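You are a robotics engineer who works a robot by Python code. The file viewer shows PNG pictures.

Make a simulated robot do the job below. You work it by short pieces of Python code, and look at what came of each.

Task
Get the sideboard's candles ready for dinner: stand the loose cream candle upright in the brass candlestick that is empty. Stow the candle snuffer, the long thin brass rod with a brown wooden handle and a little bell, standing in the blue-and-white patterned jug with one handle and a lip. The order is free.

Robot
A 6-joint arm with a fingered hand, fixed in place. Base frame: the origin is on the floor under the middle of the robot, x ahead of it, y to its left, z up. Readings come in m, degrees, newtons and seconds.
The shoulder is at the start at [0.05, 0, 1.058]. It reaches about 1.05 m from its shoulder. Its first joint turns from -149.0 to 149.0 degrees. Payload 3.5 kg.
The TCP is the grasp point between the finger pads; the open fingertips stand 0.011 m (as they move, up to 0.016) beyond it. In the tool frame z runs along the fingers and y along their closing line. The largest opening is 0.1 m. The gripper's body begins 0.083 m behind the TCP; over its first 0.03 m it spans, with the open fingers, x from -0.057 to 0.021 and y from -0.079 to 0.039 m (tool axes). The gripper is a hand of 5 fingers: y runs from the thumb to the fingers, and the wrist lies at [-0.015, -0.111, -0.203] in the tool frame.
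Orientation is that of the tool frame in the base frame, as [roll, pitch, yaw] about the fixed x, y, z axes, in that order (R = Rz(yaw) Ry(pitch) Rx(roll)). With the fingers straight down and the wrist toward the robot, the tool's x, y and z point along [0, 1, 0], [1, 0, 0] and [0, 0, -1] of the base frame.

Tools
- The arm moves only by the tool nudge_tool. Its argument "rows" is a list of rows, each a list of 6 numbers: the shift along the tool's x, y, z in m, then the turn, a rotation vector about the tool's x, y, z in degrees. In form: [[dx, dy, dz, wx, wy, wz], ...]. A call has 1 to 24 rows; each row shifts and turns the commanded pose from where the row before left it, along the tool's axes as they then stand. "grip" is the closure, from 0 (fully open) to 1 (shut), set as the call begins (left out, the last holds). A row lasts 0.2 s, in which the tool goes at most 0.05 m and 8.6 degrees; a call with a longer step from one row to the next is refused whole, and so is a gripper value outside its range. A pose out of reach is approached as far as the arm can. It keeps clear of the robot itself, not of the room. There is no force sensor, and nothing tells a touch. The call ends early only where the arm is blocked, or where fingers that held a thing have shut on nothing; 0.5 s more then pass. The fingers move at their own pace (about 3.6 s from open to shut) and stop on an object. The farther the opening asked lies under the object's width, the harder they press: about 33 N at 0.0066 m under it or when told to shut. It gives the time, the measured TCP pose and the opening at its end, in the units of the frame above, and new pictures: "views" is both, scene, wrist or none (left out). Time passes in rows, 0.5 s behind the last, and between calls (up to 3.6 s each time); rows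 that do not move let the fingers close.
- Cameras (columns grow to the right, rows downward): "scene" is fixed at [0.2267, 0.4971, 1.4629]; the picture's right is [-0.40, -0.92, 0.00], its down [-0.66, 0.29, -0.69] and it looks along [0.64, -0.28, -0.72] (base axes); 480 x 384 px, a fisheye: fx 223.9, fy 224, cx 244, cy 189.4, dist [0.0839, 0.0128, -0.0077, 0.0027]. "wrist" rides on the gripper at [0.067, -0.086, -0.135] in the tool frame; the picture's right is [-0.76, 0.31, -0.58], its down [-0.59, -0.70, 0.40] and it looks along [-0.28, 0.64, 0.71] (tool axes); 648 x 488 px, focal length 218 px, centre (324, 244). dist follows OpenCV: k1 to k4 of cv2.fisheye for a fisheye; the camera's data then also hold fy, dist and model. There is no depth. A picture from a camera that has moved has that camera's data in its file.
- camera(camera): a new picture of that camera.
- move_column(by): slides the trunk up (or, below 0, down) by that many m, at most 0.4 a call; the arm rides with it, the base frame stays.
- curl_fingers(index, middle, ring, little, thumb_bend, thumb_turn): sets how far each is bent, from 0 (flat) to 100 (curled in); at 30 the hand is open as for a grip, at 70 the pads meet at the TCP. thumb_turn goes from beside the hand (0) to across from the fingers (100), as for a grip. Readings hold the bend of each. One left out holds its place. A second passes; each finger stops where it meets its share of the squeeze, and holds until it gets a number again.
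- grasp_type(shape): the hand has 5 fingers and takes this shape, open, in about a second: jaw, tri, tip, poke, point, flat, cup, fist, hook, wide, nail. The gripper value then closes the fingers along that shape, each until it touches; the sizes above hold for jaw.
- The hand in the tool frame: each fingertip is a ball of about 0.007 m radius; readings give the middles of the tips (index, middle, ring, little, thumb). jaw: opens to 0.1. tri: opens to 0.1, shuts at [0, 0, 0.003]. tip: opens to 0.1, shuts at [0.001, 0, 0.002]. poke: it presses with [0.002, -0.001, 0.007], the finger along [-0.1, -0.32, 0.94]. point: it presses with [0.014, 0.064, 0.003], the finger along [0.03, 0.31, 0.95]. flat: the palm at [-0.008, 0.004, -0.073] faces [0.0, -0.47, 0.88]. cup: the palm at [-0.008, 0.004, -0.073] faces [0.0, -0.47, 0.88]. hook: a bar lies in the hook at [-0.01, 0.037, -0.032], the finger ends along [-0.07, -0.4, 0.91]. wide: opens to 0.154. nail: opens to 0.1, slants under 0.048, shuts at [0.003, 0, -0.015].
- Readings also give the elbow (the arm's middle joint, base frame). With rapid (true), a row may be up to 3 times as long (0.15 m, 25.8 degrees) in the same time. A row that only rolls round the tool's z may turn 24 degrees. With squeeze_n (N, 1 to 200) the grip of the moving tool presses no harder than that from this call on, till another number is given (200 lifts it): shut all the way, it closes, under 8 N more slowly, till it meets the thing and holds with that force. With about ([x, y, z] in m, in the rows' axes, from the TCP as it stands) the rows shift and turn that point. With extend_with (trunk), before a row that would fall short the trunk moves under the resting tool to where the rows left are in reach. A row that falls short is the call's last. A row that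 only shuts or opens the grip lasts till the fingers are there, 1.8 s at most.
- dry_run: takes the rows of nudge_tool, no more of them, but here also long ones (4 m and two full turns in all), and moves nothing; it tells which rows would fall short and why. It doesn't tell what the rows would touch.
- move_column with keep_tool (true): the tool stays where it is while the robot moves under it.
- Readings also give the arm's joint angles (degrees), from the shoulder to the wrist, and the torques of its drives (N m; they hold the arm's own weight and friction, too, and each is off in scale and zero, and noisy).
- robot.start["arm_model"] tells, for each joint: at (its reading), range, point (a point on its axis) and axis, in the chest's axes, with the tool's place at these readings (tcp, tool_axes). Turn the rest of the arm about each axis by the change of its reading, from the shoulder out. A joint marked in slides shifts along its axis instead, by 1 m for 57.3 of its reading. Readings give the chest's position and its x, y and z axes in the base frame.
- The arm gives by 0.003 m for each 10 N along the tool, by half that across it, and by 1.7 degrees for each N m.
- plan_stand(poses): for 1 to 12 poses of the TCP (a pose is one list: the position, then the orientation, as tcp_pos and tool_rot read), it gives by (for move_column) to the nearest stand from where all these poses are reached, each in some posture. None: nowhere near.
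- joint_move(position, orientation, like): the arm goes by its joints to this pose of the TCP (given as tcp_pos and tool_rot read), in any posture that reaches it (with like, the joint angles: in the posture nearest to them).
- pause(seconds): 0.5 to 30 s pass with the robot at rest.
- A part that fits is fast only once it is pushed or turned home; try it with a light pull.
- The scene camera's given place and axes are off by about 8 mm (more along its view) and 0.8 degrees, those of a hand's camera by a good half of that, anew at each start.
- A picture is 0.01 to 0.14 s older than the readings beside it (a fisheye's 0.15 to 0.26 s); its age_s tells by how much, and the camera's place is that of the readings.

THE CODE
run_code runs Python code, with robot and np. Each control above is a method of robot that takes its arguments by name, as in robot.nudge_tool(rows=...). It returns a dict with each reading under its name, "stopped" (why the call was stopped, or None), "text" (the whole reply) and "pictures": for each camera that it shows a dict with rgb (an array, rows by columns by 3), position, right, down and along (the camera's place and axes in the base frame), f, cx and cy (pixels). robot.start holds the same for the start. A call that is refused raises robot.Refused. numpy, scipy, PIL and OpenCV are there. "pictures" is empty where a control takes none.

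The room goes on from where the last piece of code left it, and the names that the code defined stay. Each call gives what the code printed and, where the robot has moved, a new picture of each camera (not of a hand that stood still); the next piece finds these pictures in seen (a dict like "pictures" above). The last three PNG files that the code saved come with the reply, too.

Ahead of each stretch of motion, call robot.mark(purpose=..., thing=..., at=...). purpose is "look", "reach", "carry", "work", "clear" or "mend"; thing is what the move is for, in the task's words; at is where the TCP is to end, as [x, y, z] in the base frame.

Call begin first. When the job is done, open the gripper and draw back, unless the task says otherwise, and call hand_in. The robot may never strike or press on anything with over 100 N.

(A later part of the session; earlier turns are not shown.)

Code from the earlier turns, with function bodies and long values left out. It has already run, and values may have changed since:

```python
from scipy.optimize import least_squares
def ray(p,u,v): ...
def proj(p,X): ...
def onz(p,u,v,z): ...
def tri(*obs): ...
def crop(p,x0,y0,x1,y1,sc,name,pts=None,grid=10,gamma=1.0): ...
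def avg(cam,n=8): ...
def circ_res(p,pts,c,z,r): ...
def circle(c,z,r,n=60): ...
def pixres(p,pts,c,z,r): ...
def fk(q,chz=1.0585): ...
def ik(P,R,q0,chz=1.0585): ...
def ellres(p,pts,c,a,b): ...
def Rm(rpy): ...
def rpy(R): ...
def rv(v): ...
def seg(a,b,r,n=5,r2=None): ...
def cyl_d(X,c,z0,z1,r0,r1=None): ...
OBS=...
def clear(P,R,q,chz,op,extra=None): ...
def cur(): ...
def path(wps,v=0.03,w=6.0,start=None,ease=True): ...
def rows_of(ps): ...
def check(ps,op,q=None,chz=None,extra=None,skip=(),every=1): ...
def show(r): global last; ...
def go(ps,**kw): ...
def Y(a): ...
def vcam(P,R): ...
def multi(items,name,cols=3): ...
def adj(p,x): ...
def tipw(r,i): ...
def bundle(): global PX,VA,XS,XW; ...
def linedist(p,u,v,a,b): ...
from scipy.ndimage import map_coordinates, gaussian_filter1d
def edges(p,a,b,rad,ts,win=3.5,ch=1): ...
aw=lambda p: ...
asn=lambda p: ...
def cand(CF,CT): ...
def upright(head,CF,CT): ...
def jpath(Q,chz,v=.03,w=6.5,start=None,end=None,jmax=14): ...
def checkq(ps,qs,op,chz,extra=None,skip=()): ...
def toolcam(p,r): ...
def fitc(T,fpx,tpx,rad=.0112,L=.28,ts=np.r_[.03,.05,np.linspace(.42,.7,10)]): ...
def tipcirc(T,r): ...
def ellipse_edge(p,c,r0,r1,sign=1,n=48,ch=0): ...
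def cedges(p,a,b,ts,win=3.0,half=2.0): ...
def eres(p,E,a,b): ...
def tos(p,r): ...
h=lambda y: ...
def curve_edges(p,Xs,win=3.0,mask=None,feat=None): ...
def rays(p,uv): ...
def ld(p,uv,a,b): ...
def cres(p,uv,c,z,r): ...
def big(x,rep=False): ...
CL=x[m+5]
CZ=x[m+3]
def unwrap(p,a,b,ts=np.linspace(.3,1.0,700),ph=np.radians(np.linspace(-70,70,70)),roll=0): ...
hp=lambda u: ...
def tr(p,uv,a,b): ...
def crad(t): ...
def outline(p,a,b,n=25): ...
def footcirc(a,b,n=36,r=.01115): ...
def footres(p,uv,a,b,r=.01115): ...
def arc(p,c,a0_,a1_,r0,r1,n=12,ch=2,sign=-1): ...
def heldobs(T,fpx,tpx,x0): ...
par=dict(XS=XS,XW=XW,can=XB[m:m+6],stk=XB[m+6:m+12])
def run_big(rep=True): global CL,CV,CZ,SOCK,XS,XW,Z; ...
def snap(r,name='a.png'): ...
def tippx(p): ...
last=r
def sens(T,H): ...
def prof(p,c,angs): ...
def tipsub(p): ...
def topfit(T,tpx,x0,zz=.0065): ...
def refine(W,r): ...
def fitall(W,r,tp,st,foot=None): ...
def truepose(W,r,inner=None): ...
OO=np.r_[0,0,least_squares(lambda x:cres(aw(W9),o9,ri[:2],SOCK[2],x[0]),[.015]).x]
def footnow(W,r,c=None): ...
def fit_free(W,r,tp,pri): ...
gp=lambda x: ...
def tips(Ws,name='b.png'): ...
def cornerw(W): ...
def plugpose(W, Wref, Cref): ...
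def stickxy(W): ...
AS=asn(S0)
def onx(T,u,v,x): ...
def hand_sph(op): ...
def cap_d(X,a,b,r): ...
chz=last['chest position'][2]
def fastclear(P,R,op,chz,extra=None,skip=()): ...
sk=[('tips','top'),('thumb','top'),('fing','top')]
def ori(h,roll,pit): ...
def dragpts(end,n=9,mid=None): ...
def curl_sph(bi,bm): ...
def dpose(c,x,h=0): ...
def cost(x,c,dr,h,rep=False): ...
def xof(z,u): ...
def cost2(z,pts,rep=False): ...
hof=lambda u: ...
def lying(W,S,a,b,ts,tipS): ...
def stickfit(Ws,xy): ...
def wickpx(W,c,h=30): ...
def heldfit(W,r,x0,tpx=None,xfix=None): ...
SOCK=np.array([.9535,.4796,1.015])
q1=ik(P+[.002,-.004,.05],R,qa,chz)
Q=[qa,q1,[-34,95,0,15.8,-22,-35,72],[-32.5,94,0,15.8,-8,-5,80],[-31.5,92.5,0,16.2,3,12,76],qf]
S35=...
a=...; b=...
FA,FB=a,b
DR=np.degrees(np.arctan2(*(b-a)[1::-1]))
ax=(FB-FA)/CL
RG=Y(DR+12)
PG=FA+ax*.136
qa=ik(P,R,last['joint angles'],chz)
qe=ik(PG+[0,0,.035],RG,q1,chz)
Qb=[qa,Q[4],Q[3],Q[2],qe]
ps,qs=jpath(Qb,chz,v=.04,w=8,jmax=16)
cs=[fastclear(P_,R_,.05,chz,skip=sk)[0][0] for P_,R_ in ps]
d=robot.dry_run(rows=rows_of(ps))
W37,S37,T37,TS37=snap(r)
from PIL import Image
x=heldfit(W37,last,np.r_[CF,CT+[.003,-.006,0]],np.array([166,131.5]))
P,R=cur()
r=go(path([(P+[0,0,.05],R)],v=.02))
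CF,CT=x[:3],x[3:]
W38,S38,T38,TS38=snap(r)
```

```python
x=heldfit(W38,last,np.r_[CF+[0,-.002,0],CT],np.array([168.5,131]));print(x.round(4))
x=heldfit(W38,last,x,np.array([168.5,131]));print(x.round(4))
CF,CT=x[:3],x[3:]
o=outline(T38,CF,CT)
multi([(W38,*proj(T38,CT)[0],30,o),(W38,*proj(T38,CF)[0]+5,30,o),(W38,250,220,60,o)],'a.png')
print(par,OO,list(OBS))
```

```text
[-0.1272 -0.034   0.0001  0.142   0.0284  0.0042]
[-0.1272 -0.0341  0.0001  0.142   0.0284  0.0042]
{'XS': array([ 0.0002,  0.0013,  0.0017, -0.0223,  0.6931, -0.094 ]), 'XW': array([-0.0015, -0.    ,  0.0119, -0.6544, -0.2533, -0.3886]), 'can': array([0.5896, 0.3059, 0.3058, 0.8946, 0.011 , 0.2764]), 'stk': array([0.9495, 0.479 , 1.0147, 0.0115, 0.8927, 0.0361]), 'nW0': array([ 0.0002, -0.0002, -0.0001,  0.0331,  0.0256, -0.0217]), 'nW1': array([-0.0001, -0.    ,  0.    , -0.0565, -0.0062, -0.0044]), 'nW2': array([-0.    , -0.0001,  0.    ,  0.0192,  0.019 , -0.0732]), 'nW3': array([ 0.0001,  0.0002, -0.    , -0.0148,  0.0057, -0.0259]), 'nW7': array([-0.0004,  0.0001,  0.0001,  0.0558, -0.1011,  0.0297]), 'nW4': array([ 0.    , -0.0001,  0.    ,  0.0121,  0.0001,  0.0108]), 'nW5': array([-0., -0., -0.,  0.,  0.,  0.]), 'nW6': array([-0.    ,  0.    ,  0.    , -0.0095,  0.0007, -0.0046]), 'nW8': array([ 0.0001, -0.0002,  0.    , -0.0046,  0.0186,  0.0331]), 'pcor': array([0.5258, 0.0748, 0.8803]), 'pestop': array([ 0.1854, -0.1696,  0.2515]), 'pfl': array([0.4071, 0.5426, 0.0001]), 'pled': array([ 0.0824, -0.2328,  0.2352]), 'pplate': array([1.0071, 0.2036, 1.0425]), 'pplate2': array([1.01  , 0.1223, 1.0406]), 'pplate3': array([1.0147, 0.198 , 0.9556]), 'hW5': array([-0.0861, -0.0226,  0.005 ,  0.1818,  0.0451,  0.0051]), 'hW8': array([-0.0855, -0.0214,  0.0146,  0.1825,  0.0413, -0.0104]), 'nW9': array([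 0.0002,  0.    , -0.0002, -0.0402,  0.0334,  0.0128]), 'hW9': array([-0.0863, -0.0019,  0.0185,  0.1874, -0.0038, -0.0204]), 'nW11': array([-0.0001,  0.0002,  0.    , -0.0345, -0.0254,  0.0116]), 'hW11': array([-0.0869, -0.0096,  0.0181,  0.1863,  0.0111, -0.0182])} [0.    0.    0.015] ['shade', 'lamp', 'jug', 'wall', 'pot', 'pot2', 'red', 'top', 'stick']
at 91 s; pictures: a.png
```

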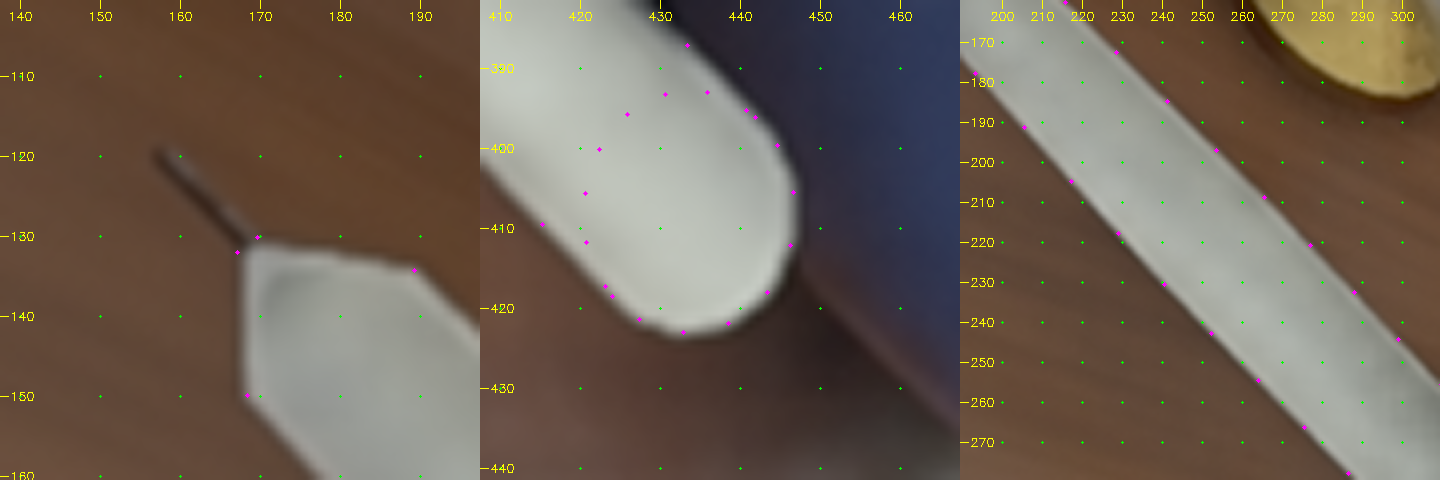

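```python
RF=upright(19,CF,CT);PF=SOCK+[0,0,.018]-RF@CF
qa=np.array(last['joint angles']);P,R=cur();qa=ik(P,R,qa,chz)
qf=ik(PF,RF,[-30.4,89.3,0,18.1,66.6,22.1,11.6],chz);print(PF,qa.round(1),qf.round(1))
Q=[qa,[-34,95,0,15.8,-22,-35,72],[-32.5,94,0,15.8,-8,-5,80],[-31.5,92.5,0,16.2,3,12,76],qf]
ps,qs=jpath(Q,chz,v=.03,w=7,jmax=13)
for (p,r_),q in zip(ps,qs):
    c=fastclear(p,r_,.02,chz,cand(CF,CT))[0]
    print(p.round(3),(p+r_@CF).round(3),q.round(0),c[:3])
print(robot.dry_run(rows=rows_of(ps)[:24])['text'])
```

```text
[0.9553 0.475  1.1646] [-36.5  90.4   0.   16.9 -31.3 -68.9  59. ] [-30.2  88.6   0.   18.2  63.5  22.4  15.2]
[0.785 0.443 0.945] [0.716 0.331 0.944] [-36.  90.   0.  17. -31. -69.  59.] [(0.0469, 'candle', 'top'), (0.0478, 'thumb', 'jug'), (0.0511, 'candle', 'lamp')]
[0.789 0.446 0.952] [0.72  0.334 0.947] [-36.  91.   0.  17. -31. -67.  60.] [(0.0519, 'candle', 'top'), (0.052, 'thumb', 'jug'), (0.0529, 'candle', 'lamp')]
[0.799 0.455 0.968] [0.731 0.343 0.952] [-36.  92.   0.  17. -30. -64.  61.] [(0.0575, 'candle', 'top'), (0.0583, 'candle', 'lamp'), (0.0631, 'thumb', 'jug')]
[0.811 0.467 0.992] [0.747 0.357 0.961] [-36.  93.   0.  16. -29. -59.  63.] [(0.0662, 'candle', 'top'), (0.0677, 'cam', 'pot'), (0.0695, 'candle', 'lamp')]
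[0.822 0.48  1.017] [0.761 0.373 0.97 ] [-35.  94.   0.  16. -28. -53.  66.] [(0.0604, 'cam', 'pot'), (0.0756, 'candle', 'top'), (0.0843, 'candle', 'lamp')]
[0.832 0.492 1.041] [0.776 0.39  0.98 ] [-35.  94.   0.  16. -26. -48.  68.] [(0.0546, 'cam', 'pot'), (0.0855, 'candle', 'top'), (0.0856, 'tips', 'stick')]
[0.84  0.505 1.065] [0.789 0.409 0.99 ] [-34.  95.   0.  16. -24. -42.  70.] [(0.0573, 'cam', 'pot'), (0.0864, 'tips', 'stick'), (0.0908, 'candle', 'wall')]
[0.847 0.518 1.086] [0.802 0.429 0.999] [-34.  95.   0.  16. -23. -37.  71.] [(0.0481, 'candle', 'pot'), (0.0873, 'boom', 'shade'), (0.0897, 'tips', 'stick')]
[0.852 0.529 1.106] [0.814 0.45  1.008] [-34.  95.   0.  16. -20. -31.  73.] [(0.0441, 'candle', 'pot'), (0.0835, 'boom', 'shade'), (0.0914, 'candle', 'wall')]
[0.856 0.54  1.125] [0.824 0.471 1.017] [-33.  95.   0.  16. -18. -25.  76.] [(0.0493, 'candle', 'pot'), (0.0801, 'boom', 'shade'), (0.0936, 'candle', 'wall')]
[0.859 0.548 1.144] [0.831 0.492 1.028] [-33.  95.   0.  16. -16. -20.  77.] [(0.0542, 'candle', 'pot'), (0.0769, 'boom', 'shade'), (0.0964, 'candle', 'stick')]
[0.86  0.554 1.164] [0.838 0.511 1.041] [-33.  94.   0.  16. -13. -14.  79.] [(0.0584, 'candle', 'pot'), (0.0735, 'boom', 'shade'), (0.0954, 'candle', 'stick')]
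[0.861 0.556 1.184] [0.845 0.527 1.057] [-33.  94.   0.  16. -10.  -8.  80.] [(0.0615, 'thumb', 'pot'), (0.0698, 'boom', 'shade'), (0.099, 'candle', 'stick')]
[0.862 0.555 1.206] [0.854 0.539 1.075] [-32.  94.   0.  16.  -6.  -1.  80.] [(0.0592, 'thumb', 'pot'), (0.0653, 'boom', 'shade'), (0.1001, 'tips', 'wall')]
[0.864 0.55  1.226] [0.867 0.547 1.095] [-32.  93.   0.  16.  -3.   6.  78.] [(0.0597, 'boom', 'shade'), (0.0698, 'thumb', 'pot'), (0.0961, 'tips', 'wall')]
[0.871 0.54  1.24 ] [0.88  0.55  1.109] [-31.  92.   0.  16.   4.  12.  76.] [(0.0527, 'boom', 'shade'), (0.084, 'candle', 'pot'), (0.0886, 'tips', 'wall')]
[0.888 0.523 1.24 ] [0.901 0.541 1.11 ] [-31.  91.   0.  17.  16.  17.  66.] [(0.0458, 'boom', 'shade'), (0.0716, 'tips', 'wall'), (0.1043, 'candle', 'stick')]
[0.907 0.506 1.23 ] [0.921 0.525 1.1  ] [-31.  91.   0.  17.  29.  20.  53.] [(0.0431, 'boom', 'shade'), (0.0532, 'tips', 'wall'), (0.0827, 'candle', 'stick')]
[0.925 0.492 1.212] [0.937 0.508 1.082] [-31.  90.   0.  17.  41.  21.  40.] [(0.0364, 'tips', 'wall'), (0.0394, 'boom', 'shade'), (0.058, 'candle', 'stick')]
[0.942 0.482 1.19 ] [0.948 0.492 1.059] [-30.  89.   0.  18.  52.  22.  28.] [(0.0219, 'tips', 'wall'), (0.0328, 'candle', 'stick'), (0.036, 'boom', 'shade')]
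[0.952 0.477 1.173] [0.952 0.483 1.041] [-30.  89.   0.  18.  60.  22.  19.] [(0.0137, 'tips', 'wall'), (0.0148, 'candle', 'stick'), (0.0342, 'boom', 'shade')]
[0.955 0.475 1.165] [0.954 0.48  1.033] [-30.  89.   0.  18.  63.  22.  15.] [(0.0068, 'candle', 'stick'), (0.0106, 'tips', 'wall'), (0.0337, 'boom', 'shade')]
every row is in reach
fingertips at the last pose, as now bent (base frame): [[0.967, 0.472, 1.172], [0.968, 0.473, 1.156], [0.966, 0.469, 1.139], [0.961, 0.458, 1.124], [0.946, 0.492, 1.16]]
at 91 s; pictures: scene, wrist
```

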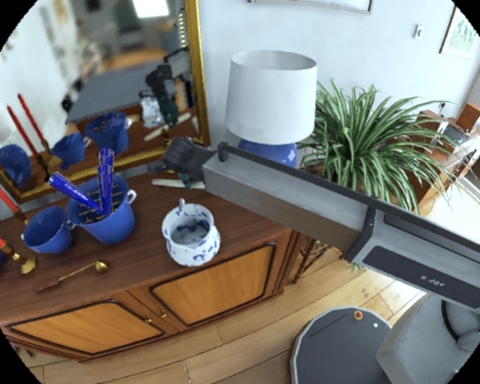

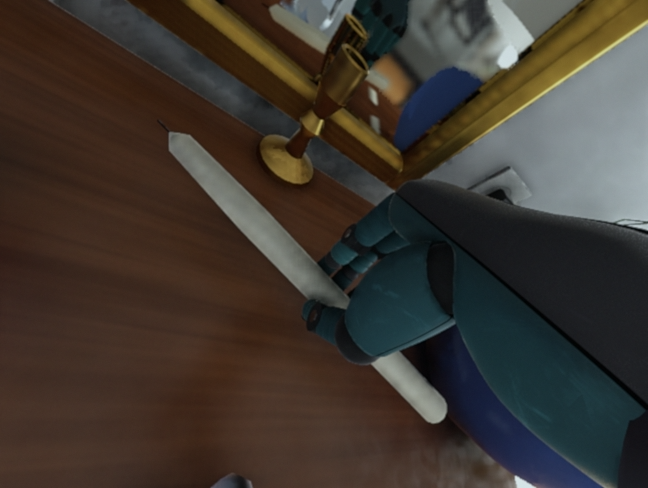

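```python
robot.mark(purpose="carry",thing="cream candle",at=PF.round(4).tolist())
r=go(ps)
W39,S39,T39,TS39=snap(r)
```

```text
{'stopped': None, 't': 95.7, 'tcp_pos': [0.9553, 0.4782, 1.1631], 'tool_rot': [88.9, -77.2, 137.6], 'opening': 0.0127, 'bend': [66.0, 68.0, 70.0, 70.0, 61.0, 100.0], 'joint angles': [-30.1, 88.8, 0.0, 18.3, 64.7, 21.8, 14.0], 'joint torques': [0.05, 24.61, 0.19, -0.53, -0.61, 0.44, -0.26], 'chest position': [0.0002, 0.0015, 1.1409]}
[[0.0055, 0.0133, 0.003], [-0.0097, 0.0102, 0.0047], [-0.0273, 0.0069, 0.0], [-0.0423, 0.0074, -0.0125], [0.0007, -0.0183, 0.0032]]
at 96 s; pictures: scene, wrist, a.png
```

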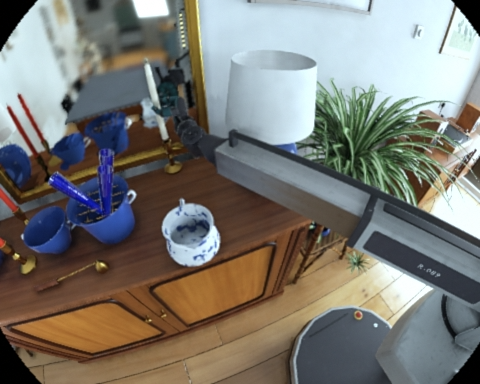

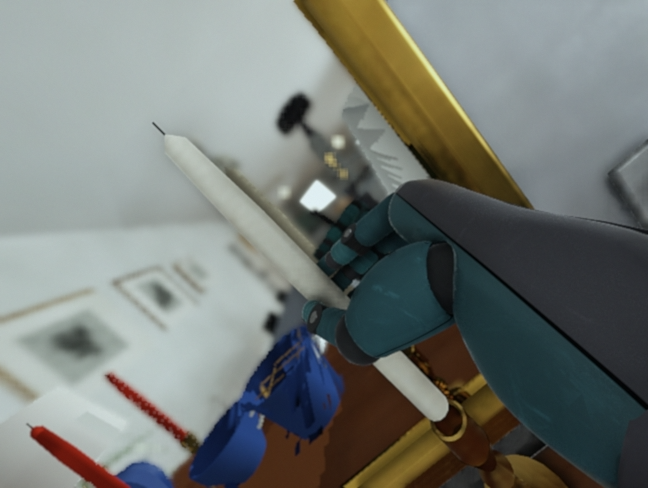

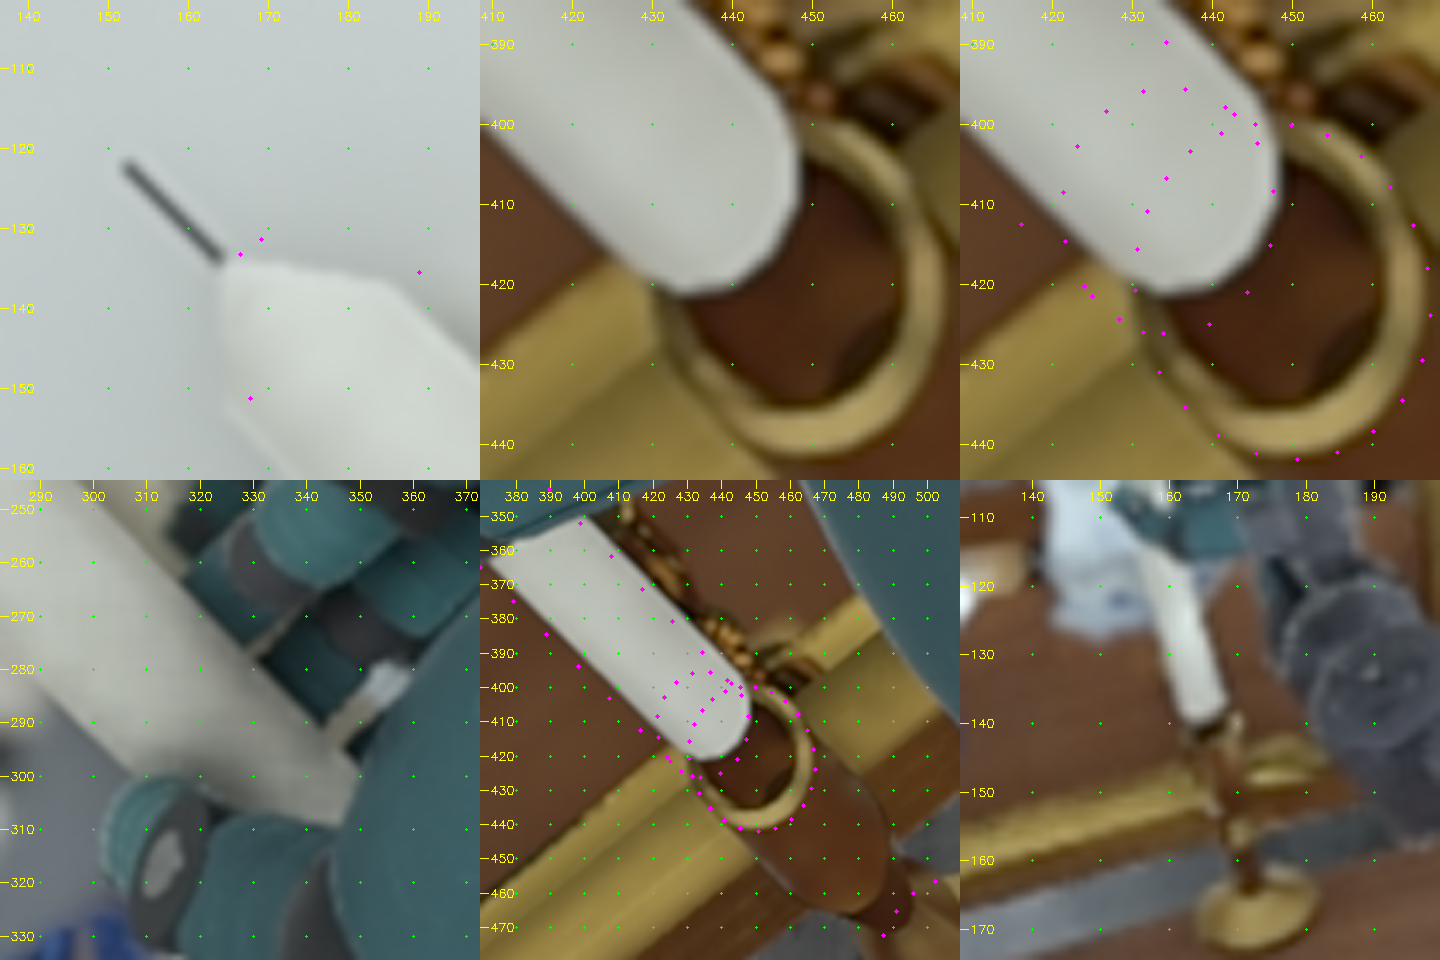

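```python
c=robot.camera(camera='wrist');print(c['text']);print({k:v for k,v in c['pictures']['wrist'].items() if k!='rgb'})
for T in (T37,T38,T39): print(T['position'].round(4),T['right'].round(4),T['along'].round(4))
```

```text
taken
{'position': array([0.792 , 0.4477, 1.2095]), 'right': array([-0.0539, -0.7383, -0.6723]), 'down': array([-0.1267,  0.6729, -0.7289]), 'along': array([ 0.9905,  0.0459, -0.1298]), 'f': 218.3, 'cx': 324.0, 'cy': 244.0, 'age_s': 0.024}
[ 0.0634 -0.0772 -0.1238] [-0.7559  0.3127 -0.5751] [-0.2874  0.6308  0.7206]
[ 0.0649 -0.0792 -0.125 ] [-0.7541  0.3143 -0.5768] [-0.287   0.6322  0.7196]
[ 0.0652 -0.0775 -0.1249] [-0.7543  0.3164 -0.5752] [-0.2852  0.6313  0.7212]
at 96 s; pictures: none, as the robot has not moved
```

```python
W39=avg('wrist',12);S39=avg('scene',12);T39=toolcam(W39,last)
x=np.r_[CF+[0,.003,0],CT+[0,-.002,0]]
for i in range(3):
    x=heldfit(W39,last,x,np.array([164.5,134.3]));print(x.round(4))
CF,CT=x[:3],x[3:]
P,R=cur();F=P+R@CF;Tt=P+R@CT;print('foot',F.round(4),'off',(F-SOCK).round(4),'tilt',np.degrees((Tt-F)/CL).round(2))
C,Pt,Rt,n=truepose(W39,last);print(n.round(4));F2=Pt+Rt@CF;T2=Pt+Rt@CT;print('foot',F2.round(4),'off',(F2-SOCK).round(4),np.degrees((T2-F2)/CL).round(2))
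o=np.r_[outline(T39,CF,CT),proj(C,circle(SOCK[:2],SOCK[2],.015,24)),proj(C,circle(SOCK[:2],SOCK[2],.0117,24))]
os_=np.r_[outline(asn(S39),F2,T2),proj(asn(S39),circle(SOCK[:2],SOCK[2],.015,16)),proj(asn(S39),circle(SOCK[:2],par['stk'][4],par['stk'][5],24))]
multi([(W39,*proj(T39,CT)[0],30,o),(W39,445,415,30,o),(W39,250,220,60,o),(S39,165,140,15),(S39,165,140,15,os_),(S39,160,115,65,os_)],'a.png')
```

```text
[-0.1258 -0.031  -0.0013  0.144   0.0284  0.0078]
[-0.1256 -0.031  -0.0013  0.1441  0.0285  0.008 ]
[-0.1259 -0.0309 -0.0012  0.144   0.0283  0.0077]
foot [0.9532 0.4793 1.0335] off [-0.0003 -0.0003  0.0185] tilt [ 0.79  1.45 57.27]
[ 0.0002  0.0023 -0.0035 -0.0771  0.0133 -0.3823]
foot [0.9492 0.4796 1.0318] off [-0.0043  0.      0.0168] [ 0.84  1.83 57.27]
at 96 s; pictures: a.png
```

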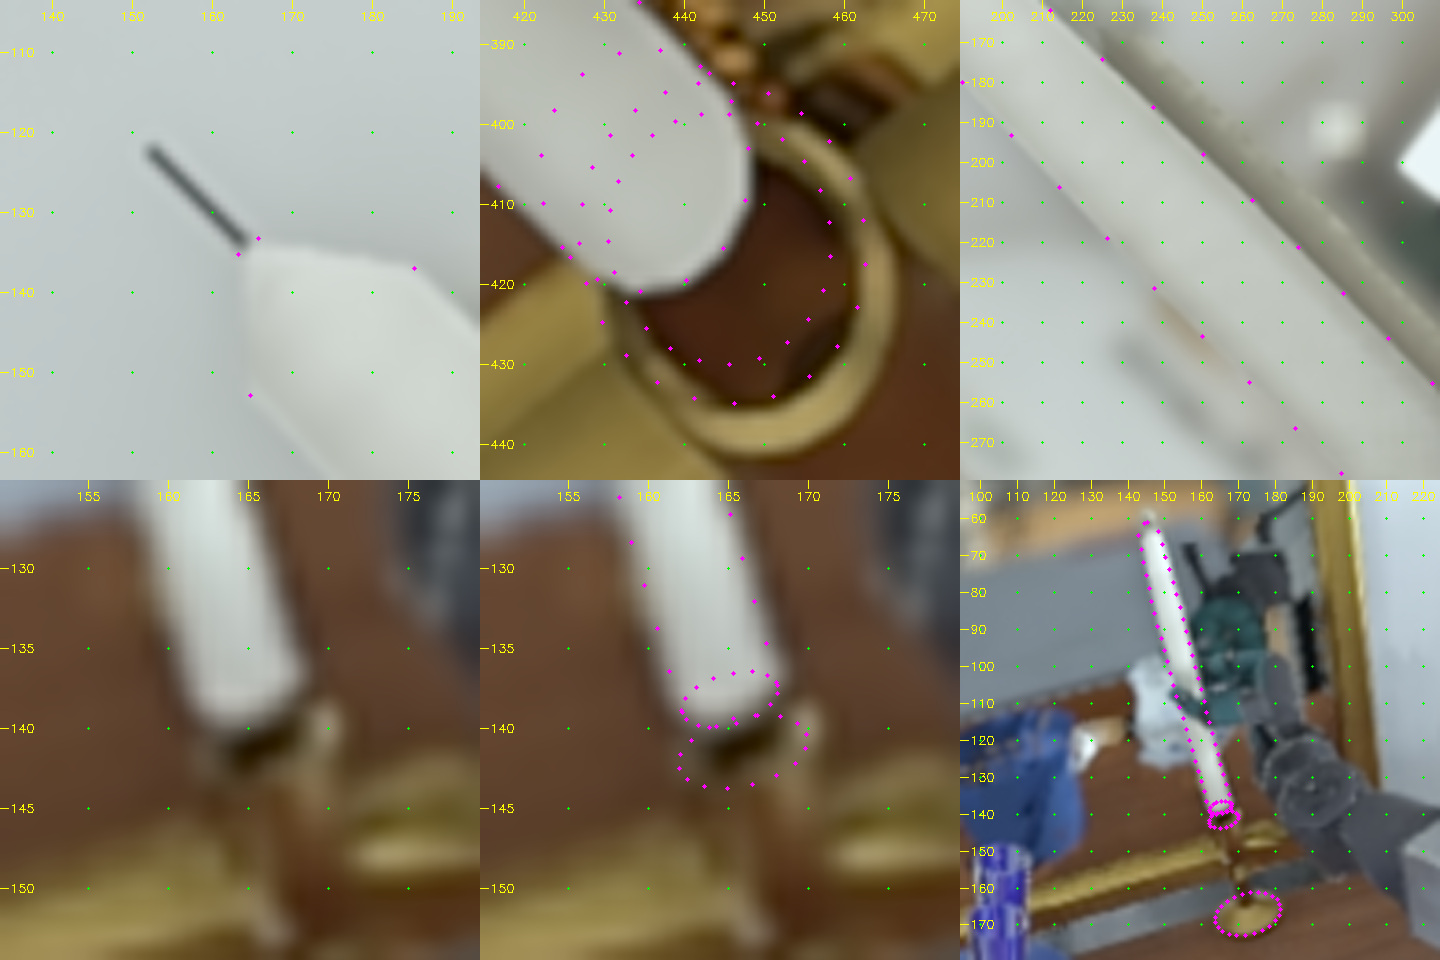

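```python
def rimfit(W,xy0,z=SOCK[2],fc=None,verbose=True,angs=None):
    C=aw(W);im=W['rgb'].astype(float);g=im[...,0]+im[...,1]-im[...,2];xy=np.array(xy0,float);ri,ro=.0117,.015
    view=np.arctan2(*(C['position'][:2]-xy)[::-1])
    for it,win in enumerate((.0016,.001,.001)):
        Ein=[];Eo=[]
        for a in view+np.radians(np.linspace(-115,115,47) if angs is None else angs):
            d=np.array([np.cos(a),np.sin(a),0])
            for rr,sg,L in((ri,1,Ein),(ro,-1,Eo)):
                u=np.linspace(rr-win,rr+win,61);q=proj(C,np.r_[xy,z]+u[:,None]*d)
                if map_coordinates(im[...,2],[q[:,1],q[:,0]],order=1).max()>95: continue
                v=map_coordinates(g,[q[:,1],q[:,0]],order=3);gr=sg*np.gradient(gaussian_filter1d(v,3))/(u[1]-u[0])/1000;j=gr.argmax()
                if 4<j<56 and gr[j]>20: L.append(q[j])
        Ein=np.array(Ein).reshape(-1,2);Eo=np.array(Eo)
        f=lambda x:np.r_[cres(C,Ein,x[:2],z,x[2]) if len(Ein) else [],cres(C,Eo,x[:2],z,x[3]),(x[2]-RI)/RS,(x[3]-RO)/RS]
        s=least_squares(f,np.r_[xy,ri,ro],loss='soft_l1',f_scale=.3,x_scale=.001);xy=s.x[:2];ri,ro=s.x[2:]
    if verbose: print('rim',s.x.round(5),len(Ein),len(Eo),np.std(s.fun).round(2))
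    return s.x,Ein,Eo
RI,RO,RS=.0117,.015,.01
sx,Ein,Eo=rimfit(W39,SOCK[:2])
C=aw(W39);P,R=cur();F=P+R@CF;Tt=P+R@CT
o=np.r_[proj(C,circle(sx[:2],SOCK[2],sx[2],24)),proj(C,circle(sx[:2],SOCK[2],sx[3],24))]
os_=np.r_[outline(asn(S39),F,Tt),proj(asn(S39),circle(SOCK[:2],SOCK[2],.015,16))]
multi([(W39,447,418,26,np.r_[Ein,Eo]),(W39,447,418,26,o),(W39,425,400,30,outline(T39,CF,CT)),(S39,147,66,15,os_),(S39,165,138,15,os_),(S39,155,105,15,os_)],'a.png')
print(C['position'],F-np.r_[sx[:2],SOCK[2]])
```

```text
rim [0.9547 0.4796 0.012  0.0152] 47 38 0.47
[0.8039 0.4493 1.209 ] [-0.0015 -0.0003  0.0185]
at 96 s; pictures: a.png
```

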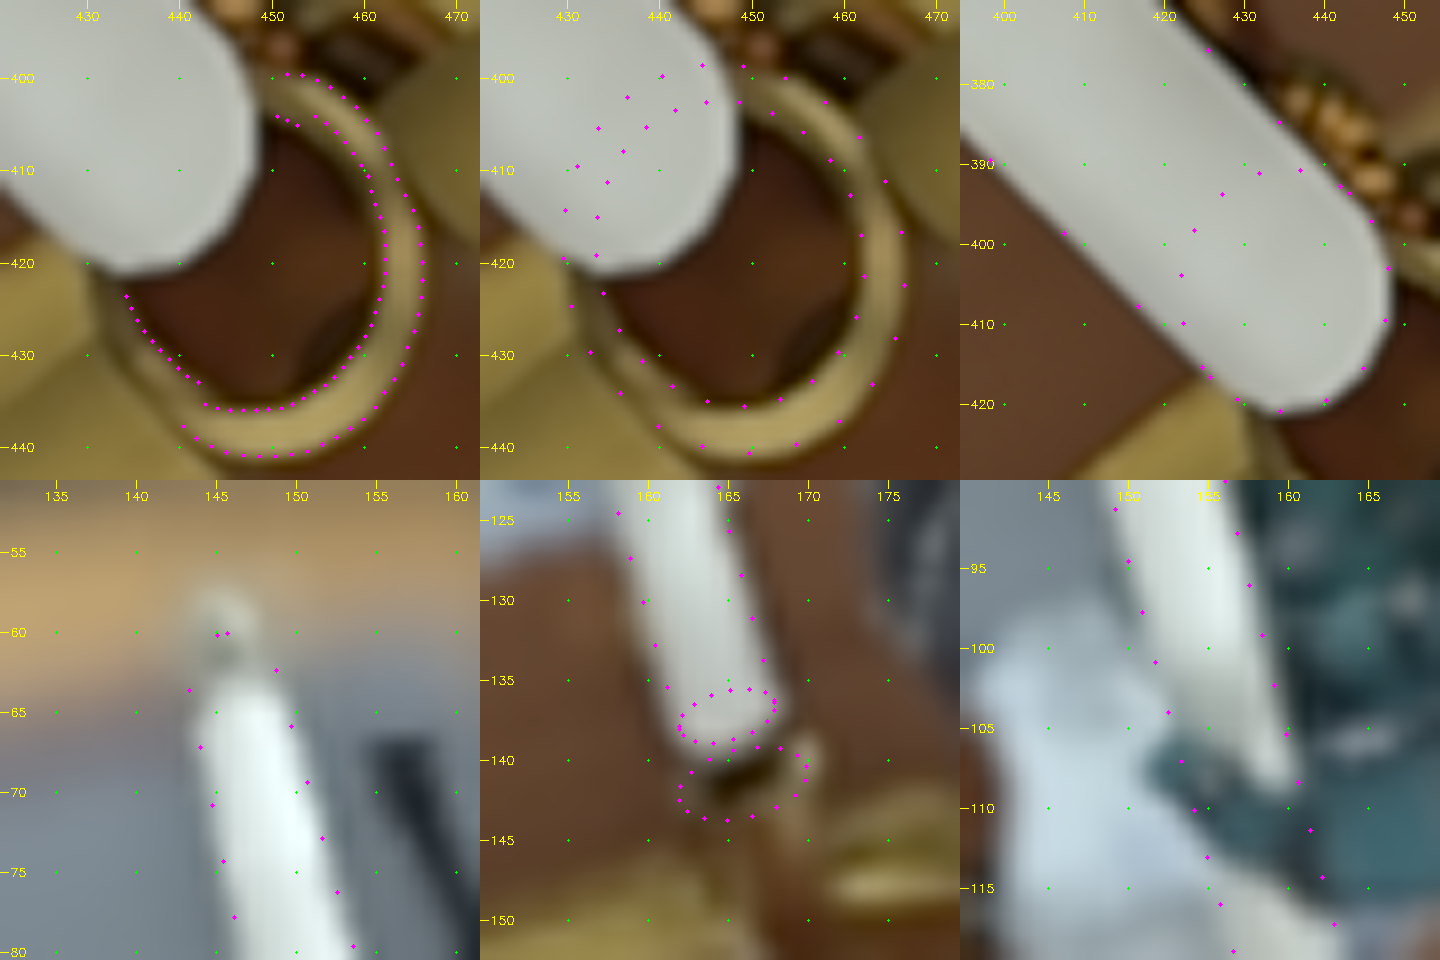

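```python
def worldfit(W,x0w,tpx):
    rr={'tcp_pos':[0,0,0],'tool_rot':[0,0,0]};x=np.array(x0w)
    for i in range(3): x=heldfit(W,rr,x,np.array(tpx))
    return x
def cam2w(W,T,X):
    C=aw(W);A=np.array([T['right'],T['down'],T['along']]);B=np.array([C['right'],C['down'],C['along']]);return C['position']+B.T@(A@(X-T['position']))
def w2c(W,X):
    C=aw(W);return np.array([C['right'],C['down'],C['along']])@(X-C['position'])
for W,tp in((W37,[165.6,131.2]),(W38,[168.5,131]),(W39,[164.5,134.3])):
    x=worldfit(W,np.r_[cam2w(W,T39,CF),cam2w(W,T39,CT)],tp);print(x.round(4),'cam dist',np.linalg.norm(w2c(W,x[:3])).round(4),np.linalg.norm(w2c(W,x[3:])).round(4),proj(aw(W),x[:3]).round(1))
o=outline(aw(W37),*worldfit(W37,np.r_[cam2w(W37,T39,CF),cam2w(W37,T39,CT)],[165.6,131.2]).reshape(2,3))
multi([(W37,170,135,26,o),(W37,430,400,26,o),(W37,400,370,30,o)],'a.png')
```

```text
[0.7183 0.3295 0.8936 0.8507 0.5721 0.894 ] cam dist 0.2358 0.1821 [[432.9 404.6]]
[0.7156 0.3307 0.9444 0.8525 0.5708 0.9416] cam dist 0.2336 0.1851 [[433.1 407.3]]
[0.953  0.4792 1.0338 0.9574 0.4864 1.31  ] cam dist 0.232 0.1875 [[434.6 405.1]]
at 96 s; pictures: a.png
```

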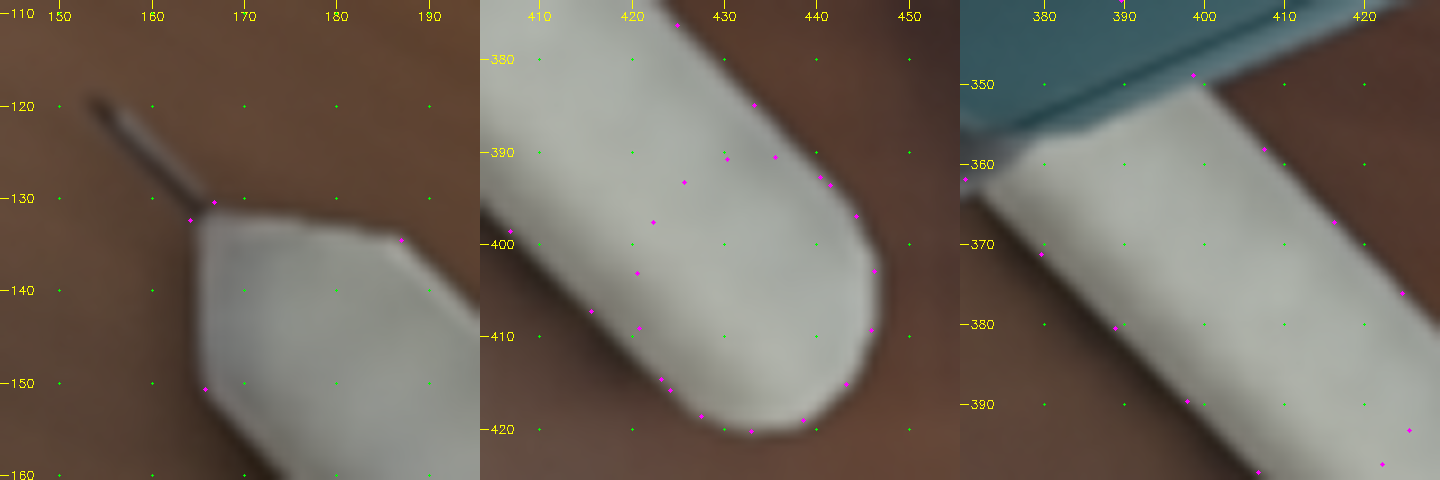

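```python
rr0={'tcp_pos':[0,0,0],'tool_rot':[0,0,0]}
x37=worldfit(W37,np.r_[cam2w(W37,T39,CF),cam2w(W37,T39,CT)],[165.6,131.2])
x37c=heldfit(W37,rr0,x37,np.array([165.6,131.2]),lambda a,b:np.r_[a[2]-.8948,b[2]-.8948]/.0002);print(x37c.round(4),np.linalg.norm(w2c(W37,x37c[:3])))
tg=.467;G=w2c(W37,x37c[:3]+tg*(x37c[3:]-x37c[:3]))
for W,tp in((W38,[168.5,131]),(W39,[164.5,134.3])):
    x=worldfit(W,np.r_[cam2w(W,T39,CF),cam2w(W,T39,CT)],tp);print('free G diff',(w2c(W,x[:3]+tg*(x[3:]-x[:3]))-G).round(4))
    x=heldfit(W,rr0,x,np.array(tp),lambda a,b:(w2c(W,a+tg*(b-a))-G)/.0003);print(x.round(4),np.linalg.norm(w2c(W,x[:3])).round(4),(w2c(W,x[:3]+tg*(x[3:]-x[:3]))-G).round(4),np.degrees((x[3:]-x[:3])/CL).round(2))
x39=x
o=outline(aw(W39),x[:3],x[3:]);os_=outline(asn(S39),x[:3],x[3:])
multi([(W39,175,140,26,o),(W39,430,400,26,o),(W39,400,370,30,o),(W39,290,260,40,o),(S39,165,138,15,os_),(S39,147,66,15,os_)],'a.png')
```

```text
[0.7183 0.3295 0.8937 0.8502 0.5721 0.8947] 0.23580623573197493
free G diff [-0.0009 -0.0007  0.0004]
[0.7156 0.3294 0.9436 0.851  0.5704 0.9432] 0.235 [-0.0001  0.0001  0.0002] [28.07 49.94 -0.08]
free G diff [-0.0022 -0.0013  0.0006]
[0.9549 0.4796 1.0314 0.9537 0.4854 1.3077] 0.2351 [-0.0004  0.0003  0.0002] [-0.27  1.21 57.27]
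at 96 s; pictures: a.png
```

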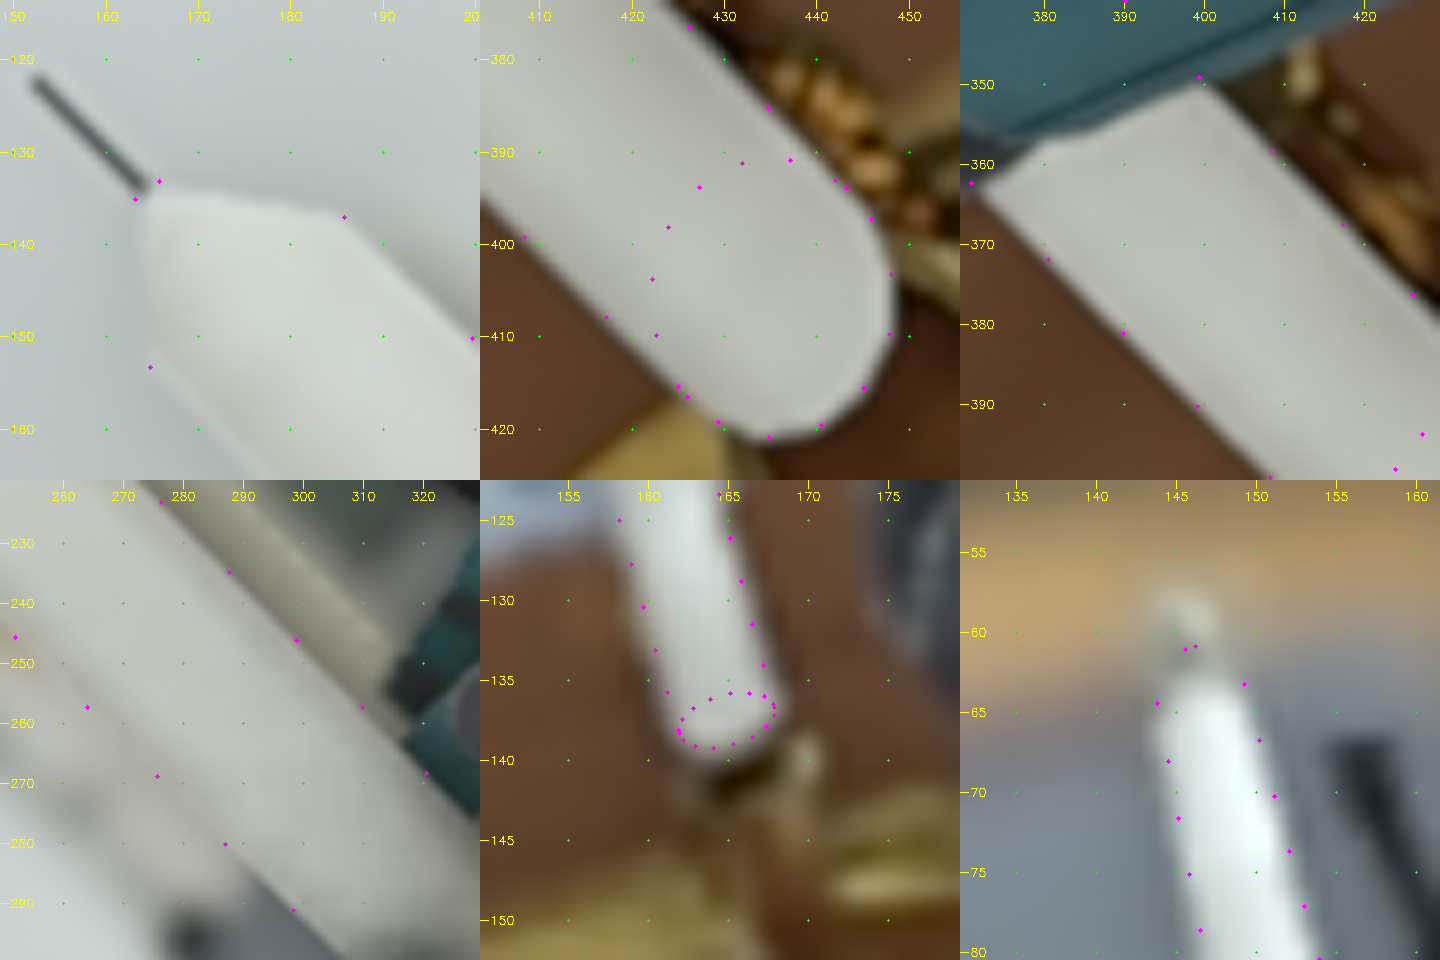

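```python
def state(W,x0,tp,xy0,dist=.234,name='a.png',angs=None):
    x=np.array(x0)
    for i in range(2): x=heldfit(W,rr0,x,None if tp is None else np.array(tp),lambda a,b:np.r_[(w2c(W,a+tg*(b-a))-G)/.0004])
    sx,Ein,Eo=rimfit(W,xy0,angs=angs);C=aw(W);S=np.r_[sx[:2],SOCK[2]];d=x[:3]-C['position'];L=np.linalg.norm(d);d/=L
    hit=x[:3]+d*(S[2]-x[2])/d[2]
    print('foot-sock mm',((x[:3]-S)*1000).round(2),'ray hit mm',((hit-S)*1000).round(2),'dist',L.round(4),'tilt',np.degrees((x[3:]-x[:3])/CL)[:2].round(2),'px',proj(C,x[:3]).round(1),proj(C,x[3:]).round(1))
    o=np.r_[outline(C,x[:3],x[3:]),proj(C,circle(sx[:2],SOCK[2],sx[3],24))];fp=proj(C,x[:3])[0]
    multi([(W,*proj(C,x[3:])[0],26,o),(W,*fp+3,28),(W,*fp+3,28,o),(W,328,290,45),(W,*fp+3,28,np.r_[Ein,Eo]),(W,*fp+30,70,proj(C,circle(SOCK[:2],par['stk'][4],par['stk'][5],30)))],name)
    return x,S,d
def carryx(x,Wa,Wb):
    Cb=aw(Wb);B=np.array([Cb['right'],Cb['down'],Cb['along']])
    return np.r_[Cb['position']+B.T@w2c(Wa,x[:3]),Cb['position']+B.T@w2c(Wa,x[3:])]
RI,RO,RS=.012,.0152,.0001
x39,S_,d=state(W39,x39,[164.5,134.3],SOCK[:2])
P,R=cur();F=x39[:3];tgt=S_-d*(.0045/-d[2]);Rr=rv([1.2,0,0])
P1=tgt+Rr@(P-F);print((tgt-F)*1000,(P1-P)*1000)
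robot.mark(purpose="carry",thing="cream candle",at=(P1+[.004,.001,-.033]).round(4).tolist())
r=go(path([(P1,Rr@R)],v=.004))
W40=avg('wrist',12);x40,S_,d=state(W40,carryx(x39,W39,W40),[164.5,134.3],S_[:2])
```

```text
rim [0.9547 0.4796 0.012  0.0152] 47 38 0.47
foot-sock mm [ 0.25  0.05 16.41] ray hit mm [14.22  2.85  0.  ] dist 0.2351 tilt [-0.24  1.21] px [[434.6 405.1]] [[164.5 134.2]]
[ -4.0831  -0.82   -11.9123] [ -4.0831  -3.5775 -11.9711]
{'stopped': None, 't': 97.0, 'tcp_pos': [0.9521, 0.4756, 1.1516], 'tool_rot': [83.4, -77.8, 143.1], 'opening': 0.0127, 'bend': [66.0, 68.0, 70.0, 70.0, 61.0, 100.0], 'joint angles': [-30.2, 87.7, 0.0, 18.0, 61.8, 22.7, 18.3], 'joint torques': [-0.3, 24.17, -0.16, -0.41, -0.59, 0.77, -0.23], 'chest position': [0.0002, 0.0015, 1.1409]}
rim [0.954  0.4785 0.012  0.0152] 34 36 0.33
foot-sock mm [-1.77  0.1   3.05] ray hit mm [0.87 0.69 0.  ] dist 0.2354 tilt [-0.62 -0.02] px [[434.7 404.2]] [[164.  134.5]]
at 97 s; pictures: scene, wrist, a.png
```

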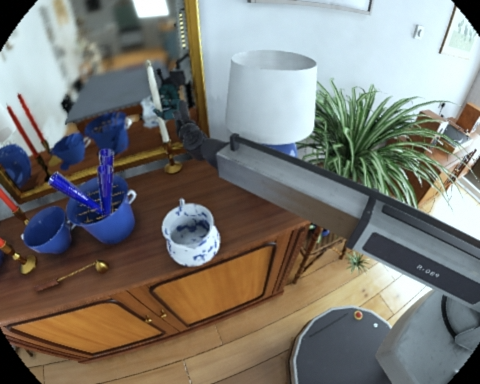

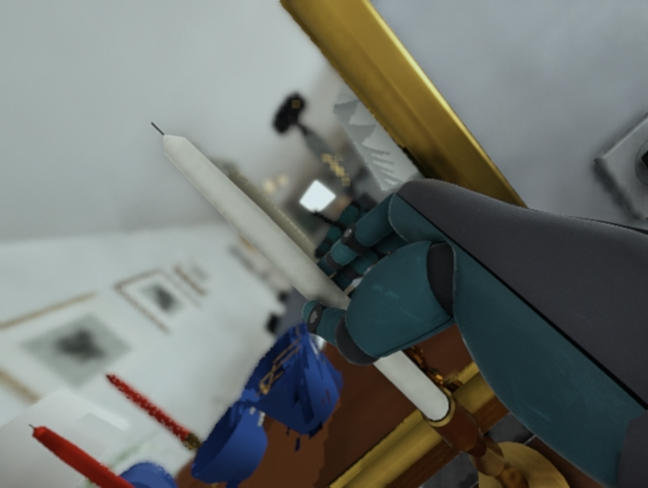

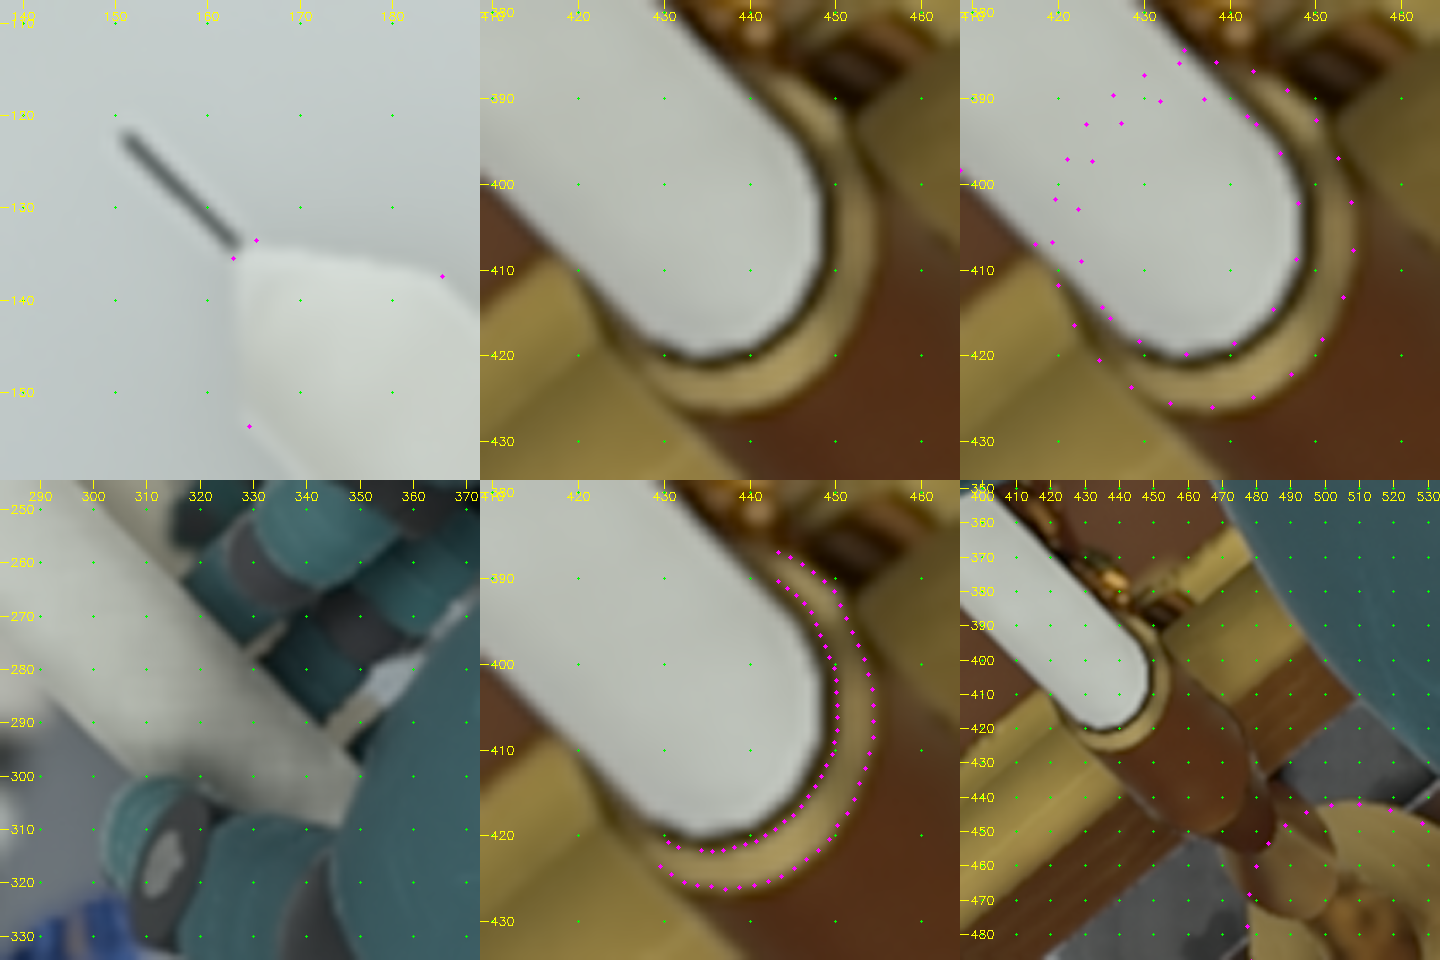

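```python
def wrows(ds,**kw):
    P,R=cur();r=robot.nudge_tool(rows=[np.r_[R.T@np.array(d)/1000,0,0,0].round(6).tolist() for d in ds],**kw);show(r);return r
r=wrows([(0,-.33,-1)]+[(.95,.21,-1.1)]*4+[(.1,.03,-1.5),(-.4,-.1,-2.6)])
W41=avg('wrist',12);x41,S41,d=state(W41,carryx(x40,W40,W41),[164,134.5],S_[:2]);print(r['fingertips'])
```

```text
{'stopped': None, 't': 98.8, 'tcp_pos': [0.9553, 0.4754, 1.1458], 'tool_rot': [82.2, -77.8, 144.2], 'opening': 0.0127, 'bend': [66.0, 68.0, 70.0, 70.0, 61.0, 100.0], 'joint angles': [-30.0, 87.3, 0.0, 18.3, 60.5, 22.9, 19.7], 'joint torques': [0.02, 16.8, -0.02, -1.21, -0.28, -0.17, -0.35], 'chest position': [-0.0005, 0.0012, 1.141]}
rim [0.9549 0.4778 0.0119 0.0152] 33 36 0.36
foot-sock mm [ 2.46 -0.23 -1.73] ray hit mm [ 0.94 -0.56  0.  ] dist 0.2364 tilt [-1.16  0.08] px [[433.8 402.6]] [[162.8 134.7]]
[[0.0055, 0.0133, 0.003], [-0.0097, 0.0102, 0.0047], [-0.0273, 0.0069, 0.0], [-0.0423, 0.0074, -0.0125], [0.0009, -0.0181, 0.0031]]
at 99 s; pictures: scene, wrist, a.png
```

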